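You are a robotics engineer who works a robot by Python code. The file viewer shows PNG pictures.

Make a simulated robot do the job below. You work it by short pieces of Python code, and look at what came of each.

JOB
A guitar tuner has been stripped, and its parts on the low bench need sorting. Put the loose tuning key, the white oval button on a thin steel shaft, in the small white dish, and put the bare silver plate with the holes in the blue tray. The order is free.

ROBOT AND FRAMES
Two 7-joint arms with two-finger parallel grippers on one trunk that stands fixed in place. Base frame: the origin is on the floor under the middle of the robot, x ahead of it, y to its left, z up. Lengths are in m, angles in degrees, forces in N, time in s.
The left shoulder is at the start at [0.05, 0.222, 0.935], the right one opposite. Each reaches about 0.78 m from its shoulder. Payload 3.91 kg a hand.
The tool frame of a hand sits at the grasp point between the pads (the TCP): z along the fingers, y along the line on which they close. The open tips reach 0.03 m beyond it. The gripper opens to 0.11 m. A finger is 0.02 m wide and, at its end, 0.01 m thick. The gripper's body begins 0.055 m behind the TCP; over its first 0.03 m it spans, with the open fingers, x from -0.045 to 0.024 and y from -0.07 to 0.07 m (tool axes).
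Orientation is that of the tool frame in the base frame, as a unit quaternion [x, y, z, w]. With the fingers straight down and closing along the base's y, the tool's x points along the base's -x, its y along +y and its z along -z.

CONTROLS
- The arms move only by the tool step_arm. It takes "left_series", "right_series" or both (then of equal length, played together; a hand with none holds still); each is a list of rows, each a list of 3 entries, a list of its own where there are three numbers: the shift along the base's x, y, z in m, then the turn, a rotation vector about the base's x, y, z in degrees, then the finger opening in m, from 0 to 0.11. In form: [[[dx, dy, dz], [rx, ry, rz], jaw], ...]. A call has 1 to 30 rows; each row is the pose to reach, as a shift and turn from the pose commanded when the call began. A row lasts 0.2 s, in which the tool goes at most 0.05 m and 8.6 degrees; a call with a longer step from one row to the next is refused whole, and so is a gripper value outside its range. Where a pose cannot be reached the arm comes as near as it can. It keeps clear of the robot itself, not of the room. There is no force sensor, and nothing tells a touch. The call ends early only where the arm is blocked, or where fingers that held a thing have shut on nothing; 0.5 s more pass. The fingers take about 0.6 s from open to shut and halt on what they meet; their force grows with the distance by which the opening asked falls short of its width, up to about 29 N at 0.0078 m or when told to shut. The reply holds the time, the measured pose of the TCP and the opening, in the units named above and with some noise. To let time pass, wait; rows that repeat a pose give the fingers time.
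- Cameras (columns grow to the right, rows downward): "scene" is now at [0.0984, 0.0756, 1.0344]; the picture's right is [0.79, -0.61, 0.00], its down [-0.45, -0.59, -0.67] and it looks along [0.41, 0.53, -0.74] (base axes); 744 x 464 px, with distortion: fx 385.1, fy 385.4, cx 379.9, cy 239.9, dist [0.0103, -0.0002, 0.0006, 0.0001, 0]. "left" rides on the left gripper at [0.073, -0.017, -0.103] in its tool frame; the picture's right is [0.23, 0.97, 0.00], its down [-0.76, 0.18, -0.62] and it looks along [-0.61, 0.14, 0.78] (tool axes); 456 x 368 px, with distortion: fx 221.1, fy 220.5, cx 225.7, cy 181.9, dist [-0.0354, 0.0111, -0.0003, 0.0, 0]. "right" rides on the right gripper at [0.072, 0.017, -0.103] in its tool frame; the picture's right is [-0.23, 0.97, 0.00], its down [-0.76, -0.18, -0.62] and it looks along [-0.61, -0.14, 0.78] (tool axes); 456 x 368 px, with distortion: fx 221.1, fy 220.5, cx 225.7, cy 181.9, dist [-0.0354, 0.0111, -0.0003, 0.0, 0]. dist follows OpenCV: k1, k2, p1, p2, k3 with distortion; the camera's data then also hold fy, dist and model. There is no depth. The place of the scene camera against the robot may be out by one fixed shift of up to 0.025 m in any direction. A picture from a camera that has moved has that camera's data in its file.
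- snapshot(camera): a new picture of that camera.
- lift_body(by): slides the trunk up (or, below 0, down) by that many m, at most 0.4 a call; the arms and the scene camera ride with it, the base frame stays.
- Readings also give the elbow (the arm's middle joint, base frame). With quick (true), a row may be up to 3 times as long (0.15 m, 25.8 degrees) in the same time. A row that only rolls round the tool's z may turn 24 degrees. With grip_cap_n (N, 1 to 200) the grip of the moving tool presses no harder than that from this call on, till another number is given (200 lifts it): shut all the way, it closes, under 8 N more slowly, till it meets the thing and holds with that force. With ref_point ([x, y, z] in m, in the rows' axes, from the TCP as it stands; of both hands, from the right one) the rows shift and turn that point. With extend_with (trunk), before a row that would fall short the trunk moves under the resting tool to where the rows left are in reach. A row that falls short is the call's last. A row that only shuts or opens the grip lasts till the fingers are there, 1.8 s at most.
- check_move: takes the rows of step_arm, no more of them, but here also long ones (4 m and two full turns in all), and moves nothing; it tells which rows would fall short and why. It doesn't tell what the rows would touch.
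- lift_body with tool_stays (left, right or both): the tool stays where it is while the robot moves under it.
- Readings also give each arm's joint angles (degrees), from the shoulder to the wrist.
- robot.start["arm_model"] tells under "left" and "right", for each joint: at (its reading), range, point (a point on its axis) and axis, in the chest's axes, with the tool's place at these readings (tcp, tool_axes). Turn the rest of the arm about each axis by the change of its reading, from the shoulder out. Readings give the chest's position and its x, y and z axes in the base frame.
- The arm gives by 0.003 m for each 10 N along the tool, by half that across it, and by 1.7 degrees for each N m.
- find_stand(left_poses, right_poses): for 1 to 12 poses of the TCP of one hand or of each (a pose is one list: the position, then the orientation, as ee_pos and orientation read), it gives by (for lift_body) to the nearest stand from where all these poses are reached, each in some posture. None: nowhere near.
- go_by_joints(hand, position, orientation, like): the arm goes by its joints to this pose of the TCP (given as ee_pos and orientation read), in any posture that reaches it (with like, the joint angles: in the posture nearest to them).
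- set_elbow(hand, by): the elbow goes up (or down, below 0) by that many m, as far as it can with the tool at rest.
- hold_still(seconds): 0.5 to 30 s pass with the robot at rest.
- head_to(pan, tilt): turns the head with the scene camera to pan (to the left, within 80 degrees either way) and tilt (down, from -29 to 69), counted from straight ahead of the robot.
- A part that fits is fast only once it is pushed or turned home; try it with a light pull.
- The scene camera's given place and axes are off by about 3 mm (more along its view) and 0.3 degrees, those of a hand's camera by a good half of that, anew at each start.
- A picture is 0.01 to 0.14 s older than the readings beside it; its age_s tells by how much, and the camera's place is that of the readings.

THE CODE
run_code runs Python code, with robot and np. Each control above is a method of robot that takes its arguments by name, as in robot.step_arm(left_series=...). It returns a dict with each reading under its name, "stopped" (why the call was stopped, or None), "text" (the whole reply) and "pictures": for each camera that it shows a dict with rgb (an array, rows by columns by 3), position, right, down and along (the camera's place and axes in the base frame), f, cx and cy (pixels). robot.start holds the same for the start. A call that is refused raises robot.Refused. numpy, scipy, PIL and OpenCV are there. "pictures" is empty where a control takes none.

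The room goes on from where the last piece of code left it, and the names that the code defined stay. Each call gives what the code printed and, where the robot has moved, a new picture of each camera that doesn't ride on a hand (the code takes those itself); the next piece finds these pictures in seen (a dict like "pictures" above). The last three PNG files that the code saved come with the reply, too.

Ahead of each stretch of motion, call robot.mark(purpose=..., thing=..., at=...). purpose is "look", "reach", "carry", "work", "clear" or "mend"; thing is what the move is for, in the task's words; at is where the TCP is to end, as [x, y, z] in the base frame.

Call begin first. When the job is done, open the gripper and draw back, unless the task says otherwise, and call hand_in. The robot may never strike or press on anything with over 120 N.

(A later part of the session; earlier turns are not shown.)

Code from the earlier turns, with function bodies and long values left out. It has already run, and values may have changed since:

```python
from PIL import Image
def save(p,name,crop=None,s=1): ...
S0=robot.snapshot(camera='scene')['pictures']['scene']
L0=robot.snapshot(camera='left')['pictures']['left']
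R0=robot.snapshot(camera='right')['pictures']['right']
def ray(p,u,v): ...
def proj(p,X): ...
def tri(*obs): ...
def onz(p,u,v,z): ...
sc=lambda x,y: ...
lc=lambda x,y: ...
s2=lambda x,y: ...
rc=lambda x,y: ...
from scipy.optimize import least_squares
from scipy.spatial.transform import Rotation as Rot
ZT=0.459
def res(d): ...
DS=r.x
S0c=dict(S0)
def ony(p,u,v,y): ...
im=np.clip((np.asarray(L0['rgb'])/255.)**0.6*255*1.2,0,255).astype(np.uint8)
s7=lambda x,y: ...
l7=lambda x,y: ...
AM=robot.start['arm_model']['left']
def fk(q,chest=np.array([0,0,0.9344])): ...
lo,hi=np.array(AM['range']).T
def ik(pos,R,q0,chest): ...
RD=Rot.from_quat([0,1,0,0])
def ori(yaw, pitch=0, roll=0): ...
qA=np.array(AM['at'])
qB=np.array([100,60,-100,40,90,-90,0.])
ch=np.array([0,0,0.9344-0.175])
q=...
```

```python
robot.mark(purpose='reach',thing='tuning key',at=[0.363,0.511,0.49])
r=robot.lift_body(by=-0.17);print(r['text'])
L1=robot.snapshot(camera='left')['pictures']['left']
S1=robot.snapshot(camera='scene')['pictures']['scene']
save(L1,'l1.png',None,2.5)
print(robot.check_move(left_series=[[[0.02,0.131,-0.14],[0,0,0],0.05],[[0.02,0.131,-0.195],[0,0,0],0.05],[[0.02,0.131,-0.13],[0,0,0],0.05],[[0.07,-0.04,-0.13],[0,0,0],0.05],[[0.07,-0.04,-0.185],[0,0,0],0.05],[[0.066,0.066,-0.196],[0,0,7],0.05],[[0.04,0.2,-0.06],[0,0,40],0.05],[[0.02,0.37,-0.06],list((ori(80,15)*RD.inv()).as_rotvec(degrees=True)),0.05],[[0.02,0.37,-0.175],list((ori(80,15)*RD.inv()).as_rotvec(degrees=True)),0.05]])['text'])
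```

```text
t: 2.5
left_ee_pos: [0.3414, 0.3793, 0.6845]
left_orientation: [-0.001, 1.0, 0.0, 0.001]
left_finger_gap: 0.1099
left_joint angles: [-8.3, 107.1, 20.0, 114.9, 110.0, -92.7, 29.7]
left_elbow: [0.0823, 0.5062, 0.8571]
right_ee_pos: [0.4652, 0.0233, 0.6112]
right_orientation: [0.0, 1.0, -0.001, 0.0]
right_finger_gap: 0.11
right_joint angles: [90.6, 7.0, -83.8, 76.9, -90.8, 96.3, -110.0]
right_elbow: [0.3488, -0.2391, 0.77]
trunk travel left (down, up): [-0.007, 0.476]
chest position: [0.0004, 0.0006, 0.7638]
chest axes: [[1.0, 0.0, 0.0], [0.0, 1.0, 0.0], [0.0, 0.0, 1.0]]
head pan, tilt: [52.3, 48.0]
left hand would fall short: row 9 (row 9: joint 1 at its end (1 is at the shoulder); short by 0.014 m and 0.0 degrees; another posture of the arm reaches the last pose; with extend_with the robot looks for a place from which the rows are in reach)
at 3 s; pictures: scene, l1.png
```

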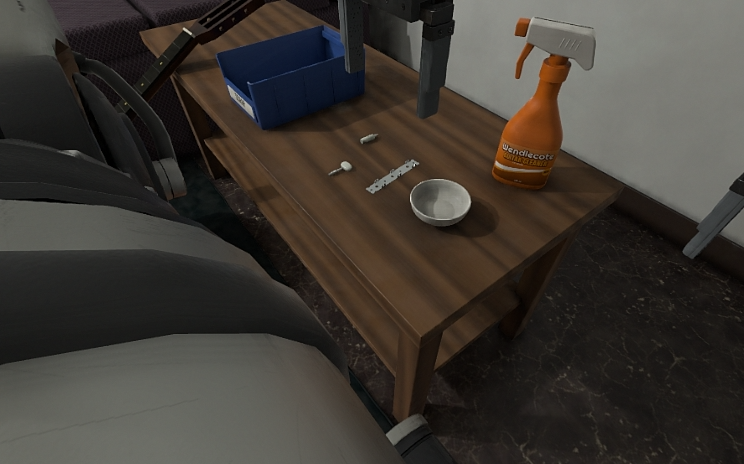

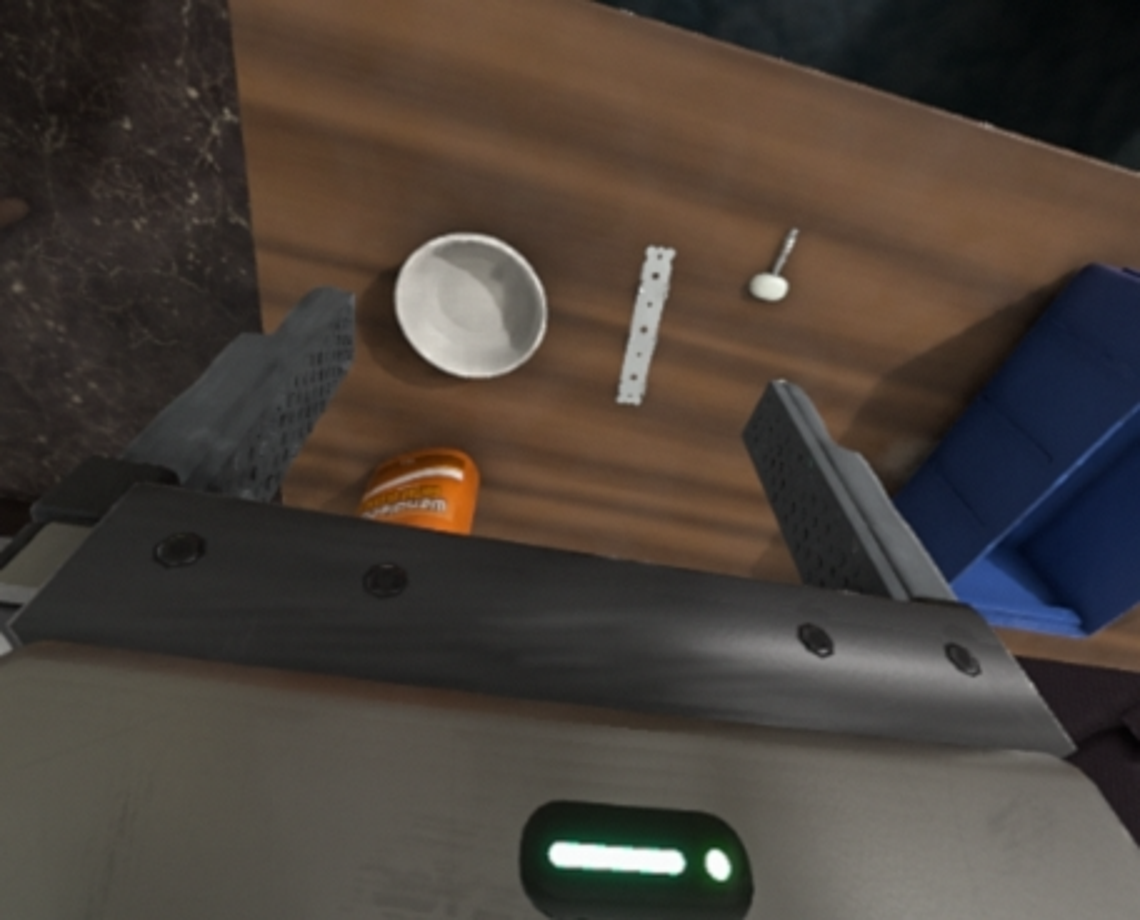

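```python
S1c=dict(S1);S1c['position']=S1['position']+DS
for k,a,b in [('button',(710,210),(769,287)),('tip',(725,167),(795,230)),('mid',(621,244),(644,330)),('h1',(628,202),(655,276)),('h3',(615,283),(633,377))]:
    print(k,tri((L0,*lc(*a)),(L1,*lc(*b))),onz(L1,*lc(*b),0.461))
ch=np.array(r['chest position']);q0=np.array(r['left_joint angles'])
for like in (qB,np.array([60,75,-60,95,90,-85,5.]),np.array([20,75,-20,95,80,-85,5.])):
    q,e,P=ik(np.array([0.362,0.511,0.55]),RD.as_matrix(),like,ch);print(q.round(1),P[3])
    for s in np.linspace(0,1,6):
        p,R,P=fk(q0+(q-q0)*s,ch);print('  ',p,Rot.from_matrix(R@RD.as_matrix().T).as_rotvec(degrees=True).round(0),P[3])
save(S1,'s1.png',(315,120,485,240),6.5)
save(L1,'l1.png',(230,80,340,170),10)
```

```text
button (array([0.3609, 0.5075, 0.4758]), [np.float64(0.000494537843995224), np.float64(0.0004945378439951231)]) [0.3648 0.5146 0.461 ]
tip (array([0.3271, 0.5057, 0.4786]), [np.float64(0.0005117479822212036), np.float64(0.000511747982221185)]) [0.33   0.5141 0.461 ]
mid (array([0.4054, 0.445 , 0.4729]), [np.float64(0.001126745986203034), np.float64(0.001126745986202959)]) [0.4099 0.4491 0.461 ]
h1 (array([0.3707, 0.4402, 0.4748]), [np.float64(0.0009578734587922253), np.float64(0.0009578734587922561)]) [0.3746 0.4444 0.461 ]
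h3 (array([0.4429, 0.4508, 0.4652]), [np.float64(0.000786542216235878), np.float64(0.0007865422162357251)]) [0.4448 0.4527 0.461 ]
[  97.7   89.2 -102.2   95.    89.7  -85.5    5.8] [0.0744 0.5202 0.7627]
   [0.3419 0.3798 0.6847] [ 0. -0.  0.] [0.0826 0.5053 0.8541]
   [0.338  0.432  0.6667] [-1. -2.  6.] [0.0546 0.5126 0.8346]
   [0.3351 0.4675 0.6367] [-3. -2.  8.] [0.0414 0.5176 0.8083]
   [0.3388 0.4871 0.6017] [-4. -2.  8.] [0.0432 0.5204 0.7833]
   [0.3491 0.4979 0.5705] [-4. -1.  4.] [0.0563 0.521  0.7667]
   [0.362 0.511 0.55 ] [-0.  0. -0.] [0.0744 0.5202 0.7627]
[ 58.   89.1 -61.9  95.   89.2 -86.1   5.8] [0.0742 0.5201 0.76  ]
   [0.3419 0.3798 0.6847] [ 0. -0.  0.] [0.0826 0.5053 0.8541]
   [0.3442 0.4234 0.6671] [-1. -2.  4.] [0.0642 0.5119 0.836 ]
   [0.345  0.4582 0.6415] [-2. -2.  6.] [0.0543 0.5168 0.8144]
   [0.3473 0.4831 0.6107] [-2. -2.  6.] [0.0533 0.5197 0.7926]
   [0.3529 0.4995 0.5787] [-2. -1.  4.] [0.0604 0.5208 0.7735]
   [0.362 0.511 0.55 ] [-0.  0. -0.] [0.0742 0.5201 0.76  ]
[ 17.9  87.9 -20.4  95.   87.8 -87.7   5.8] [0.0737 0.52   0.7525]
   [0.3419 0.3798 0.6847] [ 0. -0.  0.] [0.0826 0.5053 0.8541]
   [0.3503 0.4144 0.6667] [-1. -1.  2.] [0.0738 0.5116 0.8349]
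   [0.3555 0.4459 0.6432] [-1. -2.  3.] [0.0685 0.5162 0.8145]
   [0.3586 0.4729 0.6152] [-1. -2.  3.] [0.0667 0.5192 0.7936]
   [0.3604 0.4947 0.5836] [-1. -1.  2.] [0.0684 0.5204 0.7727]
   [0.362 0.511 0.55 ] [ 0.  0. -0.] [0.0737 0.52   0.7525]
at 3 s; pictures: s1.png, l1.png
```

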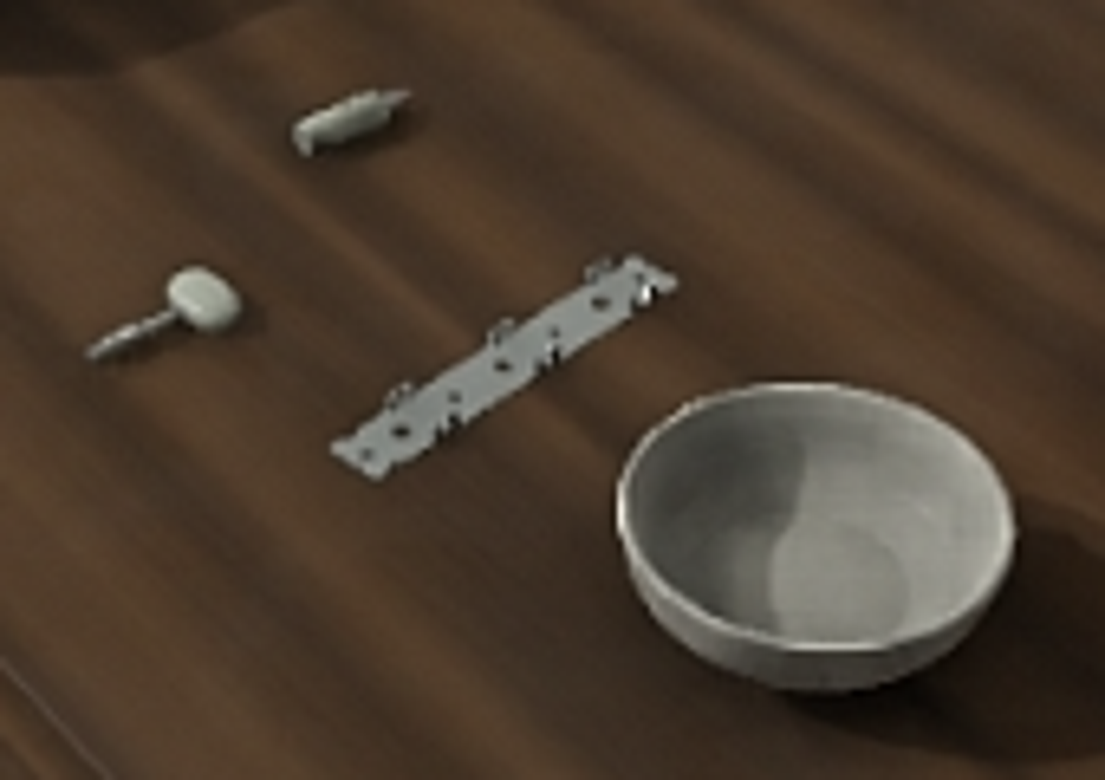

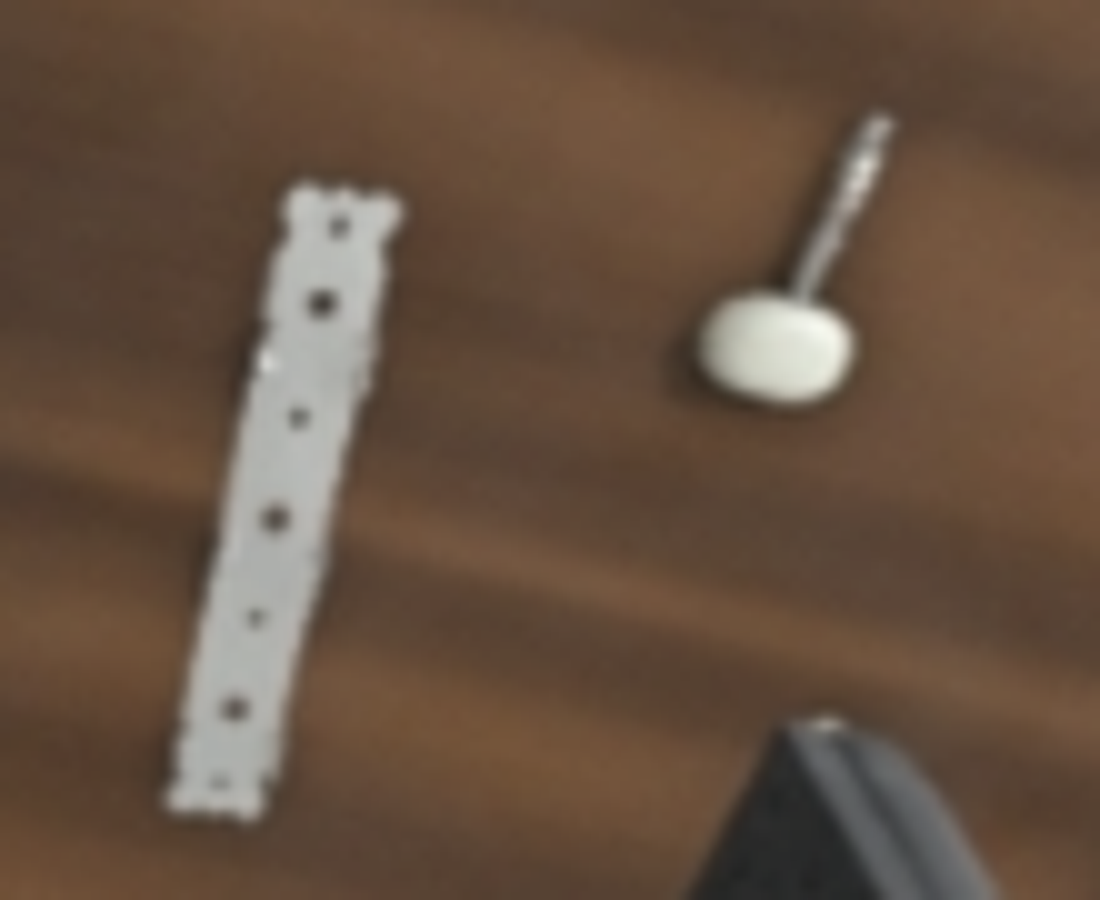

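```python
robot.mark(purpose='reach',thing='tuning key',at=[0.362,0.511,0.555])
r=robot.go_by_joints(hand='left',position=[0.362,0.511,0.555],orientation=[0,1,0,0],like=[80,89,-84,95,89.5,-86,5.8]);print(r['text'])
sn=robot.snapshot(camera='left');L2=sn['pictures']['left'];print(sn['text'])
save(L2,'l2.png',None,2.5)
```

```text
t: 5.8
left_ee_pos: [0.3621, 0.5109, 0.5558]
left_orientation: [0.0, 1.0, 0.001, 0.001]
left_finger_gap: 0.1099
left_joint angles: [51.5, 89.2, -54.5, 95.2, 89.1, -87.0, 5.8]
left_elbow: [0.074, 0.521, 0.7618]
right_ee_pos: [0.4645, 0.0233, 0.6104]
right_orientation: [0.0, 1.0, -0.001, 0.0]
right_finger_gap: 0.11
right_joint angles: [90.7, 7.0, -83.8, 76.9, -90.8, 96.3, -110.0]
right_elbow: [0.3477, -0.2401, 0.7698]
trunk travel left (down, up): [-0.007, 0.476]
chest position: [0.0, 0.0013, 0.7648]
chest axes: [[1.0, 0.0, 0.0], [0.0, 1.0, 0.0], [0.0, 0.0, 1.0]]
head pan, tilt: [52.3, 48.0]
taken
at 6 s; pictures: scene, l2.png
```

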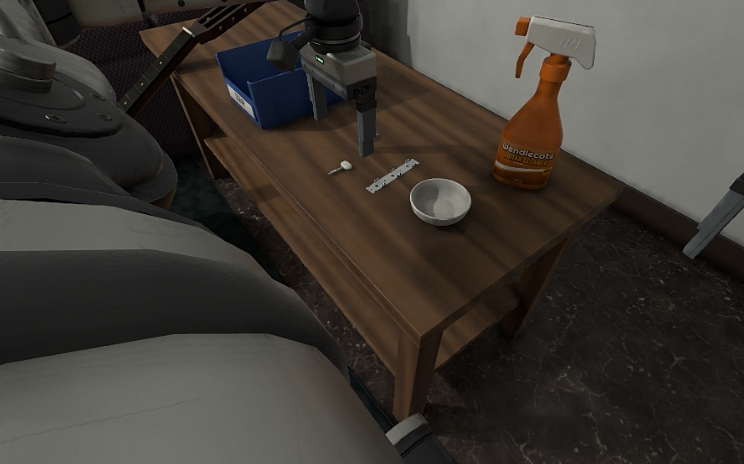

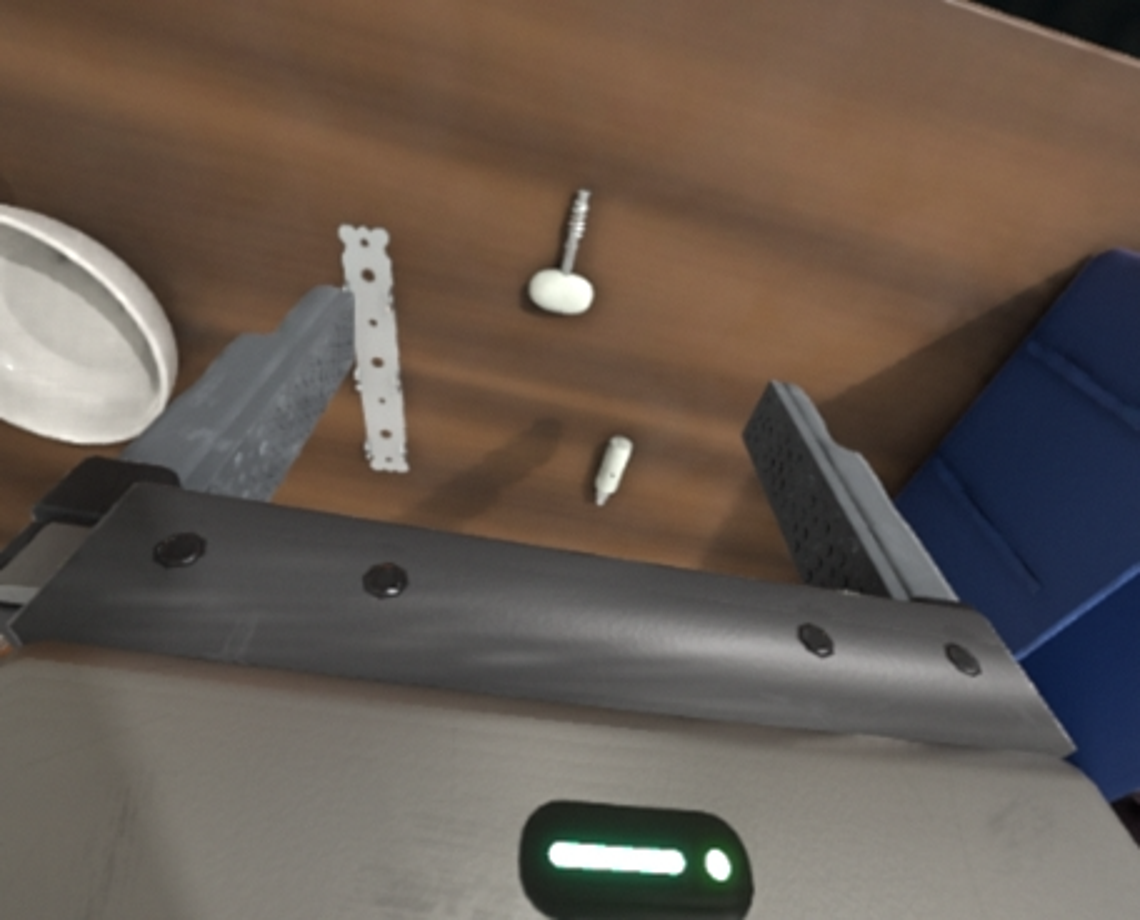

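```python
def avg(cam,n=6):
    ps=[robot.snapshot(camera=cam)['pictures'][cam] for _ in range(n)]
    p=dict(ps[0])
    for k in ('rgb','position','right','down','along'): p[k]=np.mean([np.asarray(x[k],float) for x in ps],0)
    print(cam,'pos sd',np.std([x['position'] for x in ps],0),p['position'])
    return p
L2=avg('left');S2=avg('scene')
def cen(p,u,v,rad,dark=True):
    g=np.asarray(p['rgb'],float)[...,2]
    yy,xx=np.mgrid[:g.shape[0],:g.shape[1]]
    for _ in range(4):
        m=(xx-u)**2+(yy-v)**2<=rad**2
        a=g[m];w=(a.max()-a) if dark else (a-a.min())
        w=np.clip(w-0.3*w.max(),0,None if dark else 0.3*w.max())
        u,v=(xx[m]*w).sum()/w.sum(),(yy[m]*w).sum()/w.sum()
    return u,v
F={}
for k,a,b,c,rs,dk in [('button',(710,210),(769,287),(561,292),(7,10,15),False),('mid',(621,244),(644,330),(377,362),(2,2.5,3.5),True),('h1',(628,202),(655,276),(368,274),(2,2.5,3.5),True),('h3',(615,283),(633,377),(386,434),(2,2.5,3.5),True)]:
    o=[(P_,*cen(P_,*lc(*x),rr,dk)) for P_,x,rr in zip((L0,L1,L2),(a,b,c),rs)]
    F[k]=o
    print(k,tri(*o),tri(*o[1:])[0],tri(o[0],o[2])[0])
print('tip',tri((L0,*lc(725,167)),(L1,*lc(795,230)),(L2,*lc(584,191))))
save(L2,'l2.png',(120,65,270,205),7.5)
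save(S2,'s2.png',(210,0,480,240),4)
```

```text
left pos sd [0. 0. 0.] [0.2877 0.4933 0.6578]
scene pos sd [0. 0. 0.] [0.0984 0.0756 0.8633]
button (array([0.3608, 0.5093, 0.4722]), [np.float64(0.0009011508602594216), np.float64(0.000560697712425305), np.float64(0.0003792734206117157)]) [0.3605 0.5095 0.4729] [0.3618 0.5096 0.469 ]
mid (array([0.4072, 0.4461, 0.4676]), [np.float64(0.0008865654900401833), np.float64(0.0007993639909816341), np.float64(0.00025677421673976885)]) [0.4064 0.4466 0.4689] [0.408  0.4457 0.4661]
h1 (array([0.3727, 0.442 , 0.4671]), [np.float64(0.0010571688096274207), np.float64(0.0009420415958383192), np.float64(0.0002757166877896022)]) [0.372  0.4426 0.4686] [0.3736 0.4415 0.4649]
h3 (array([0.4416, 0.4502, 0.4677]), [np.float64(0.0011508746603025738), np.float64(0.0009557070326166379), np.float64(0.00043060806212319956)]) [0.4405 0.4508 0.4692] [0.4427 0.4498 0.4662]
tip (array([0.3283, 0.5089, 0.4707]), [np.float64(0.0009777478144642558), np.float64(0.0006574072774198669), np.float64(0.00034275778066791834)])
at 6 s; pictures: l2.png, s2.png
```

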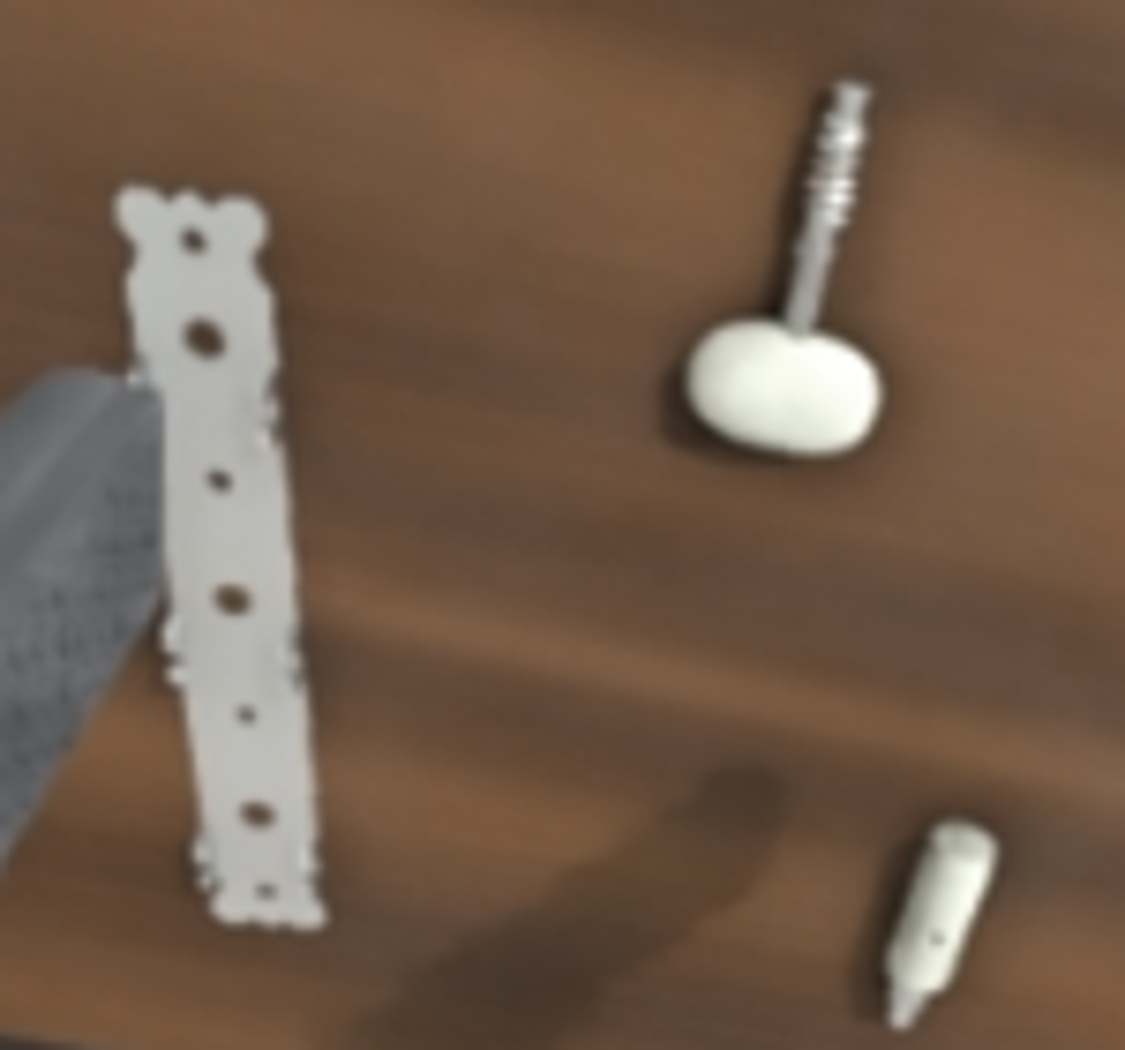

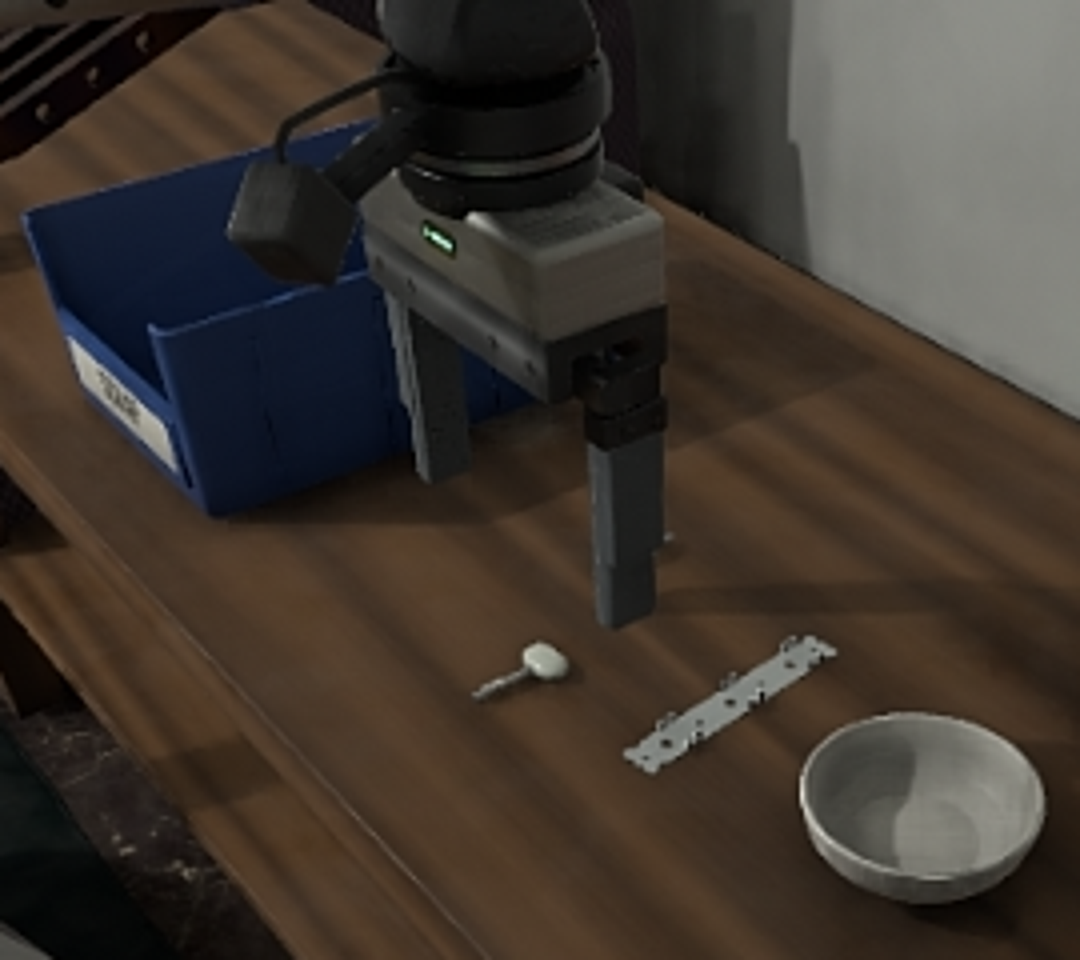

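```python
from PIL import ImageDraw
def over(p,X,name,crop,s,g=0.7):
    im=Image.fromarray(np.clip((np.asarray(p['rgb'])/255.)**g*255,0,255).astype(np.uint8)).crop(crop)
    im=im.resize((int(im.width*s),int(im.height*s)),Image.BICUBIC);d=ImageDraw.Draw(im)
    if len(X):
      for u,v in proj(p,np.array(X)):
        x,y=(u-crop[0]+.5)*s-.5,(v-crop[1]+.5)*s-.5
        d.ellipse([x-2,y-2,x+2,y+2],fill=(255,0,0))
    im.save(name)
tcp=np.array([0.362,0.511,0.5553])
X=[tcp+[a,b,-0.03] for a in(-.01,.01) for b in (-.055,.055,-.065,.065)]
over(L2,X,'l2.png',(100,95,345,200),5)
S2c=dict(S2);S2c['position']=S2['position']+DS
over(S2c,X+[tri(*F[k])[0] for k in F],'s2.png',(300,95,430,205),9)
print(L2['position']-tcp, L1['position']-np.array([0.3414, 0.3793, 0.6845]), L0['position']-np.array([0.3414, 0.3793, 0.8545]))
```

```text
[-0.0743 -0.0177  0.1025] [-0.073  -0.0159  0.1033] [-0.073  -0.0181  0.1027]
at 6 s; pictures: l2.png, s2.png
```

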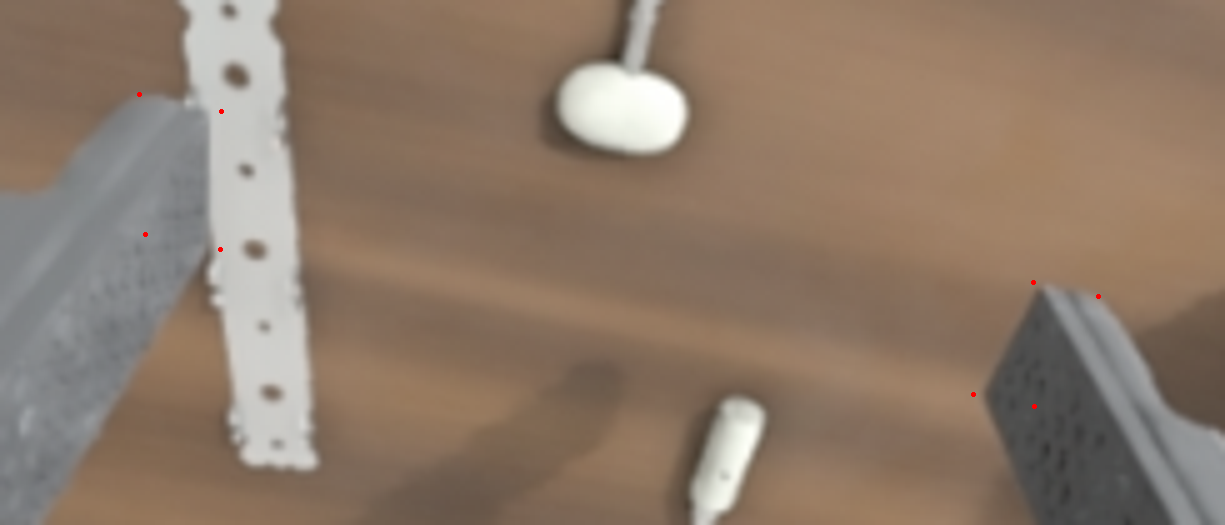

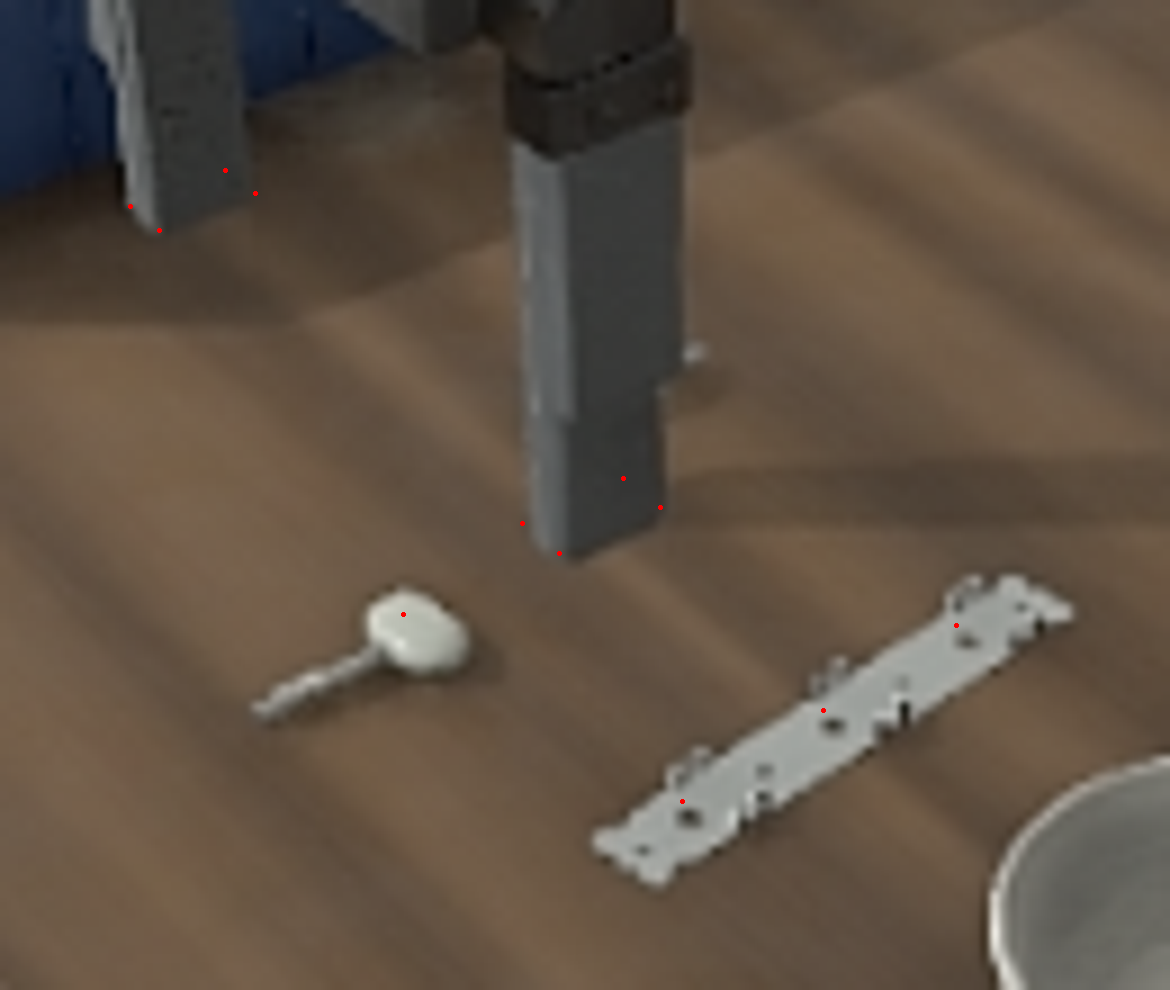

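```python
CMD={'p':np.array([0.362,0.511,0.555]),'R':RD,'j':0.11}
def rows_of(poses):
    return [[[float(x) for x in np.array(p)-CMD['p']],[float(x) for x in (R*CMD['R'].inv()).as_rotvec(degrees=True)],float(j)] for p,R,j in poses]
def play(poses,**kw):
    r=robot.step_arm(left_series=rows_of(poses),**kw)
    CMD['p'],CMD['R'],CMD['j']=np.array(poses[-1][0],float),poses[-1][1],poses[-1][2]
    print('stopped',r['stopped']);print('\n'.join(l for l in r['text'].split('\n') if not l.startswith(('right','head','chest axes'))))
    return r
from scipy.spatial.transform import Slerp
ss=lambda s:(lambda t:t*t*(3-2*t))(np.clip(s,0,1))
def line(p,R,j,n,jf=1.0):
    sl=Slerp([0,1],Rot.concatenate([CMD['R'],R]))
    return [(CMD['p']+(np.array(p)-CMD['p'])*ss(i/n),sl(float(ss(i/n))),CMD['j']+(j-CMD['j'])*min(1,i/n/jf)) for i in range(1,n+1)]
robot.mark(purpose='reach',thing='tuning key',at=[0.361,0.5093,0.496])
r=play(line([0.361,0.5093,0.496],ori(0.5),0.04,6,0.66))
L3=avg('left',3);S3=avg('scene',3)
over(L3,[],'l3.png',(130,60,310,200),6)
over(S3,[],'s3.png',(300,115,430,205),9)
```

```text
stopped None
t: 7.5
left_ee_pos: [0.3614, 0.507, 0.4955]
left_orientation: [-0.004, 1.0, 0.003, 0.001]
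left_finger_gap: 0.04
left_joint angles: [45.9, 87.1, -58.6, 93.7, 86.9, -77.4, 6.9]
left_elbow: [0.0821, 0.5187, 0.7492]
left joints allow a turn about the tool's z of: [170.0, -160.0]
trunk travel left (down, up): [-0.006, 0.477]
chest position: [0.0, 0.0013, 0.7648]
left pos sd [0. 0. 0.] [0.2887 0.4897 0.5976]
scene pos sd [0. 0. 0.] [0.0984 0.0756 0.8633]
at 7 s; pictures: scene, l3.png, s3.png
```

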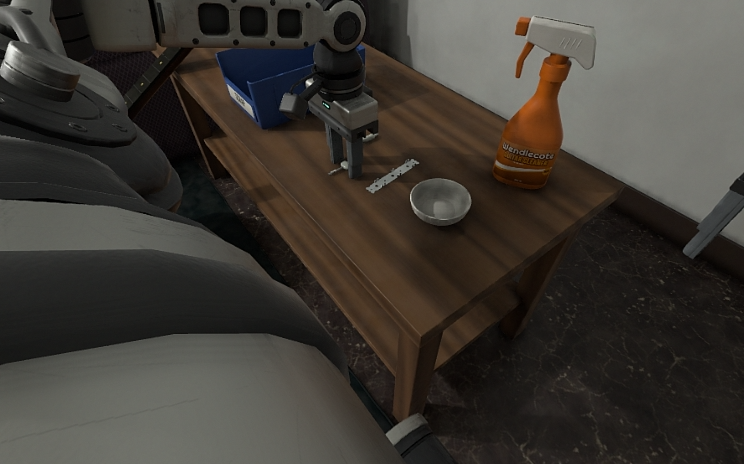

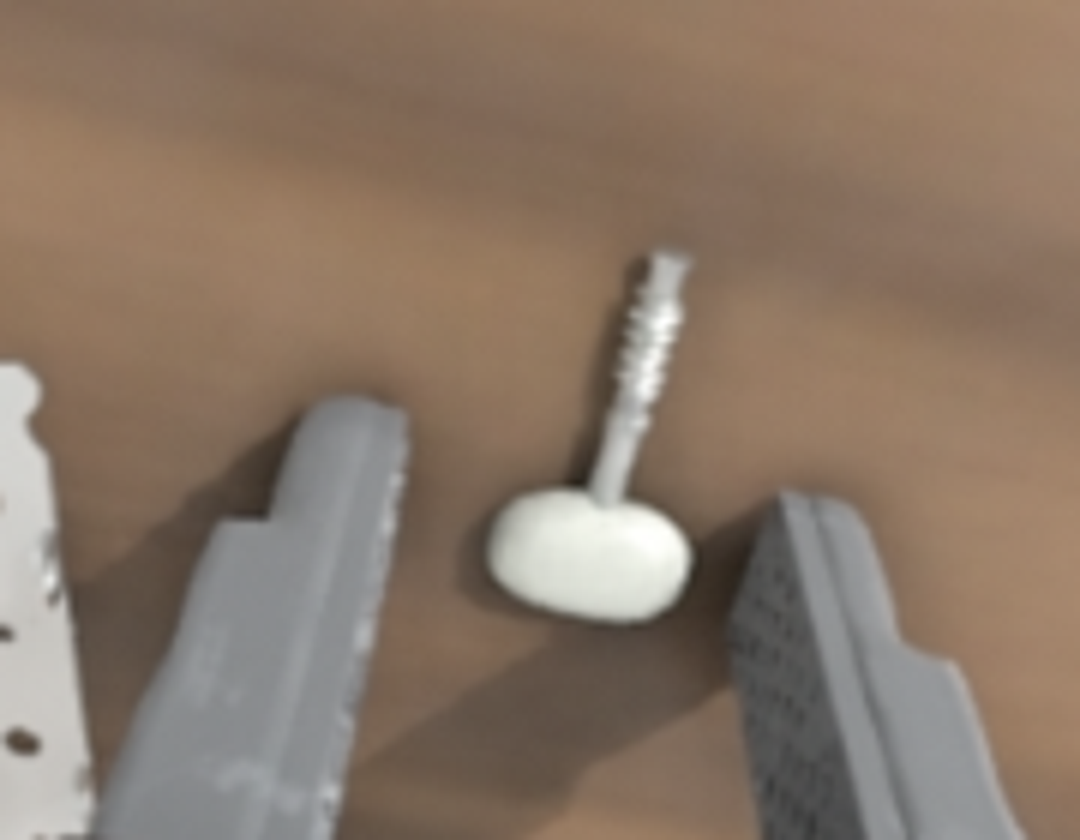

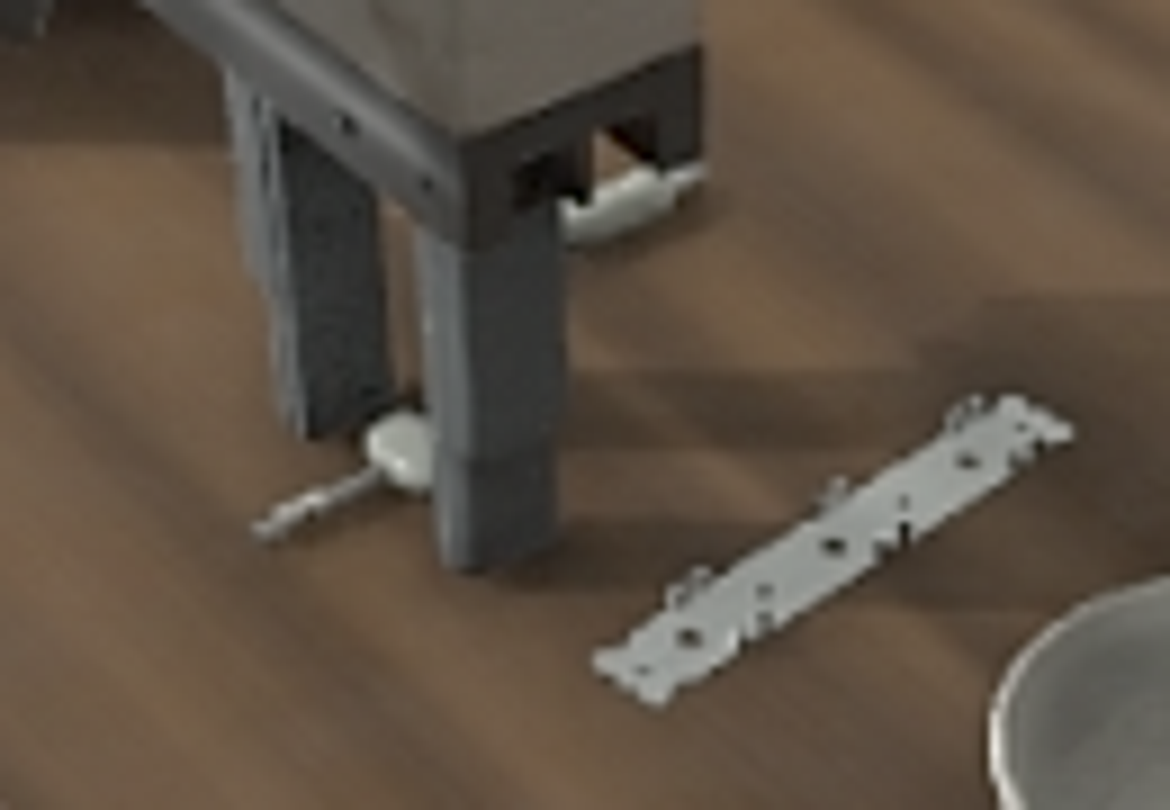

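```python
r=play([(CMD['p'],CMD['R'],0.0)],grip_cap_n=12)
L4=avg('left',2)
over(L4,[],'l4.png',(130,60,310,200),6)
s9=lambda x,y:(300+(x+.5)/9-.5,95+(y+.5)/9-.5)
Xs=[onz(*F['h1'][2],0.466),onz(*F['mid'][2],0.466),onz(*F['h3'][2],0.466),onz(*F['button'][2],0.4705)]
print(Xs)
def res(d):
    A=dict(S0);A['position']=S0['position']+d;B=dict(S2);B['position']=S2['position']+d
    return np.r_[(proj(A,np.array(Xs))-np.array([sc(402,458),sc(483,400),sc(557,342),sc(251,339)])).ravel(),(proj(B,np.array(Xs))-np.array([s9(689,817),s9(833,725),s9(966,640),s9(418,632)])).ravel(),(d-DS)*100]
rr=least_squares(res,DS);print(rr.x,rr.fun);DS2=rr.x
def cor(S):
    A=dict(S);A['position']=S['position']+DS2;return A
S0c,S1c,S2c=cor(S0),cor(S1),cor(S2)
s65=lambda x,y:(315+(x+.5)/6.5-.5,120+(y+.5)/6.5-.5)
rim=[(L1,*lc(*a)) for a in [(396,298),(465,234),(546,313),(478,377)]]+[(S1c,*s65(*a)) for a in [(618,510),(800,384),(1013,525),(820,648)]]+[(S0c,*sc(*a)) for a in [(565,550),(700,441),(860,570),(720,682)]]
def res(c): return [np.linalg.norm(onz(*o,c[2])[:2]-c[:2])-c[3] for o in rim]
rr=least_squares(res,[0.407,0.339,0.49,0.044]);print(rr.x,rr.fun);DC=rr.x
circ=lambda c,r_,z:[[c[0]+r_*np.cos(a),c[1]+r_*np.sin(a),z] for a in np.linspace(0,6.28,30)]
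over(S1c,circ(DC,DC[3],DC[2])+circ(DC,0.02,0.469),'d1.png',(400,165,480,235),10)
over(L1,circ(DC,DC[3],DC[2])+circ(DC,0.02,0.469),'d2.png',(148,83,228,160),10,1.6)
```

```text
stopped None
t: 8.8
left_ee_pos: [0.361, 0.5071, 0.4956]
left_orientation: [-0.004, 1.0, 0.003, 0.001]
left_finger_gap: 0.0207
left_joint angles: [45.8, 87.2, -58.6, 93.8, 87.0, -77.4, 6.9]
left_elbow: [0.0821, 0.5187, 0.7492]
left joints allow a turn about the tool's z of: [170.0, -160.0]
trunk travel left (down, up): [-0.006, 0.477]
chest position: [0.0, 0.0013, 0.7648]
left pos sd [0. 0. 0.] [0.2883 0.4897 0.5976]
[array([0.3734, 0.4419, 0.466 ]), array([0.4084, 0.4459, 0.466 ]), array([0.4433, 0.4501, 0.466 ]), array([0.3615, 0.5098, 0.4705])]
[-0.004  -0.0035 -0.0089] [ 0.3444 -0.1805 -0.0002 -0.3475  0.1703 -0.1587 -0.3939 -0.133   0.2278
  0.1059  0.1224  0.3392  0.3166  0.2393 -0.8012 -0.0387  0.015   0.1613
  0.1778]
[0.4083 0.3413 0.4926 0.0426] [-0.0011  0.0008  0.0004 -0.0002 -0.0008  0.0006  0.0003 -0.0009 -0.0005
 -0.0002 -0.      0.0016]
at 9 s; pictures: scene, l4.png, d1.png, d2.png
```

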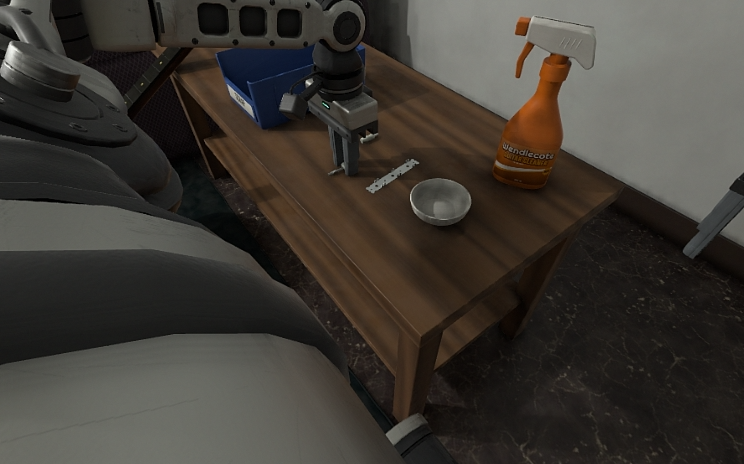

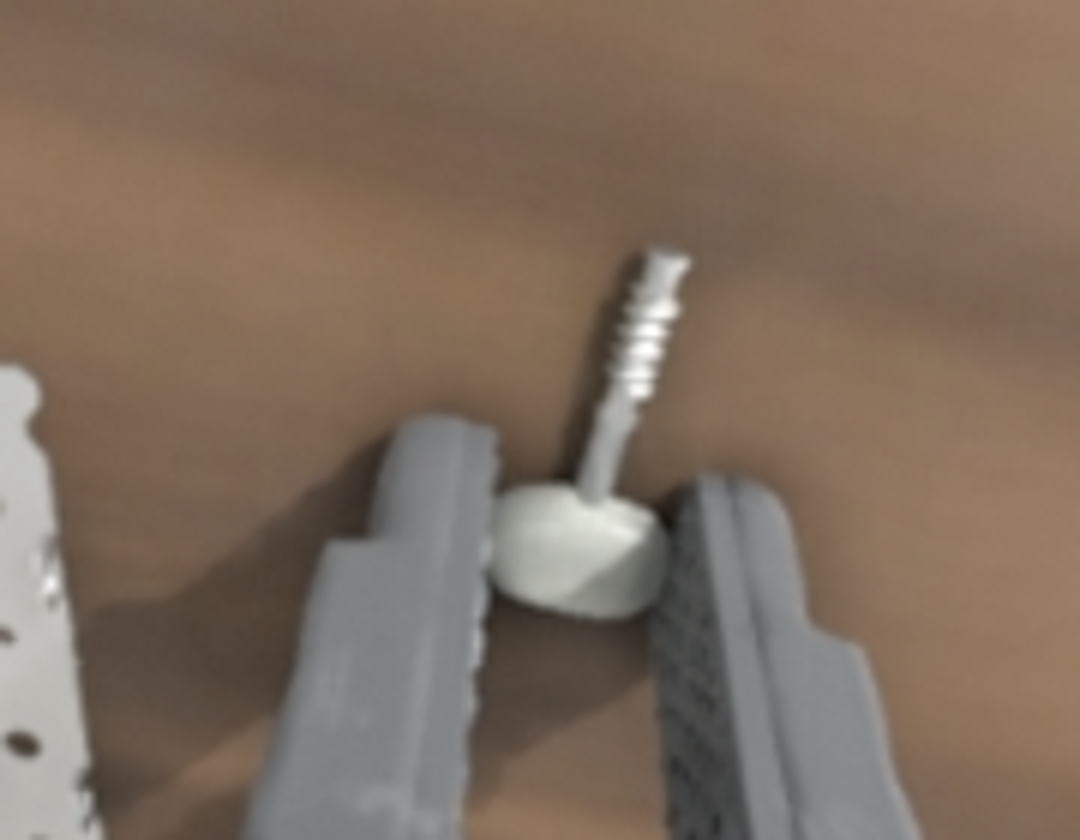

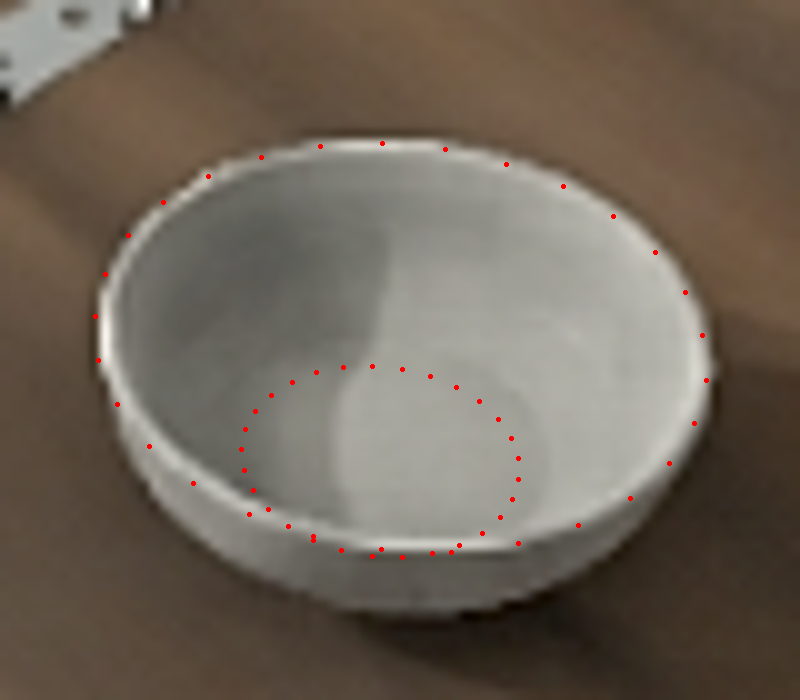

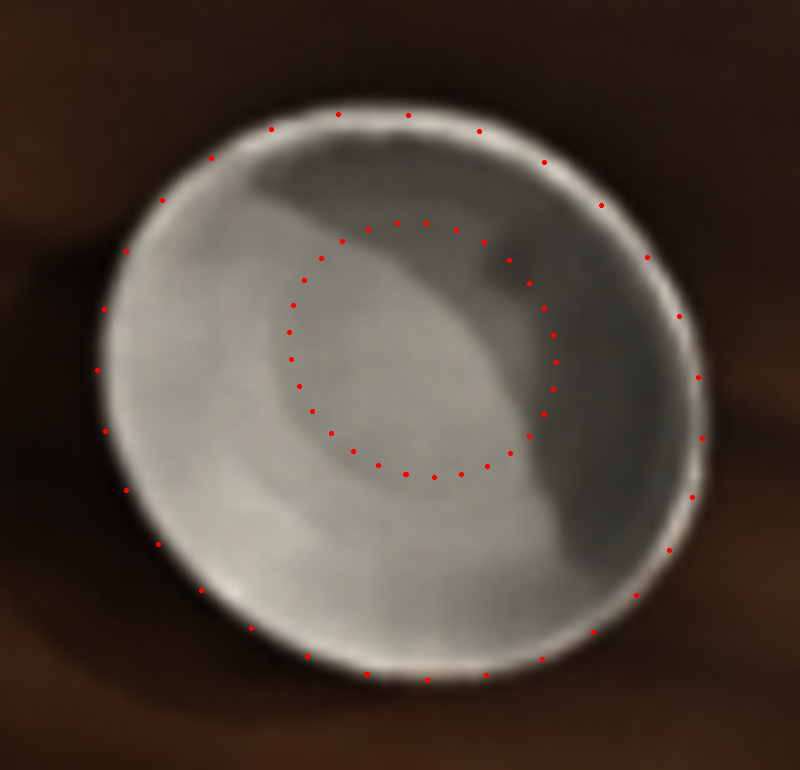

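```python
def arc(p1,R1,j,ztop,n,a=0.16,b=0.8,up=0.38,dn=0.6,jf=None):
    p0=CMD['p'];p1=np.array(p1);sl=Slerp([0,1],Rot.concatenate([CMD['R'],R1]));out=[]
    for i in range(1,n+1):
        t=i/n;s=ss((t-a)/(b-a));p=p0+(p1-p0)*s
        p[2]=p0[2]+(ztop-p0[2])*ss(t/up)+(p1[2]-ztop)*ss((t-dn)/(1-dn))
        out.append((p,sl(float(s)),j if jf is None else jf(t)))
    return out
tgt=[0.4145,0.341,0.506]
path=arc(tgt,ori(0.5),0.0,0.555,16)
fut=[path[4],path[10],path[-1],([0.4145,0.341,0.55],ori(0),0.03),([0.418,0.447,0.55],ori(7),0.03),([0.418,0.447,0.495],ori(7),0.03),([0.40,0.55,0.63],ori(40,5),0.03),([0.365,0.75,0.63],ori(80,15),0.03),([0.365,0.75,0.515],ori(80,15),0.03)]
print(robot.check_move(left_series=rows_of(fut))['text'])
c=robot.check_move(left_series=rows_of(path))['text'];print(c)
if 'fall short' not in c or 'no row' in c:
    robot.mark(purpose='carry',thing='tuning key',at=tgt)
    r=play(path)
    L5=avg('left',2);S5=avg('scene',2)
    over(L5,[],'l5.png',(100,40,400,240),4,1)
    over(S5,[],'s5.png',(380,140,500,240),9)
```

```text
every row is in reach
every row is in reach
stopped None
t: 12.3
left_ee_pos: [0.4145, 0.3416, 0.5053]
left_orientation: [-0.004, 1.0, 0.003, 0.001]
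left_finger_gap: 0.0207
left_joint angles: [53.2, 65.8, -57.1, 104.6, 75.7, -92.3, 34.8]
left_elbow: [0.1668, 0.4863, 0.6882]
left joints allow a turn about the tool's z of: [200.0, -140.0]
trunk travel left (down, up): [-0.006, 0.477]
chest position: [0.0, 0.0013, 0.7643]
left pos sd [0. 0. 0.] [0.3423 0.3223 0.6095]
scene pos sd [0. 0. 0.] [0.0984 0.0756 0.8627]
at 12 s; pictures: scene, l5.png, s5.png
```

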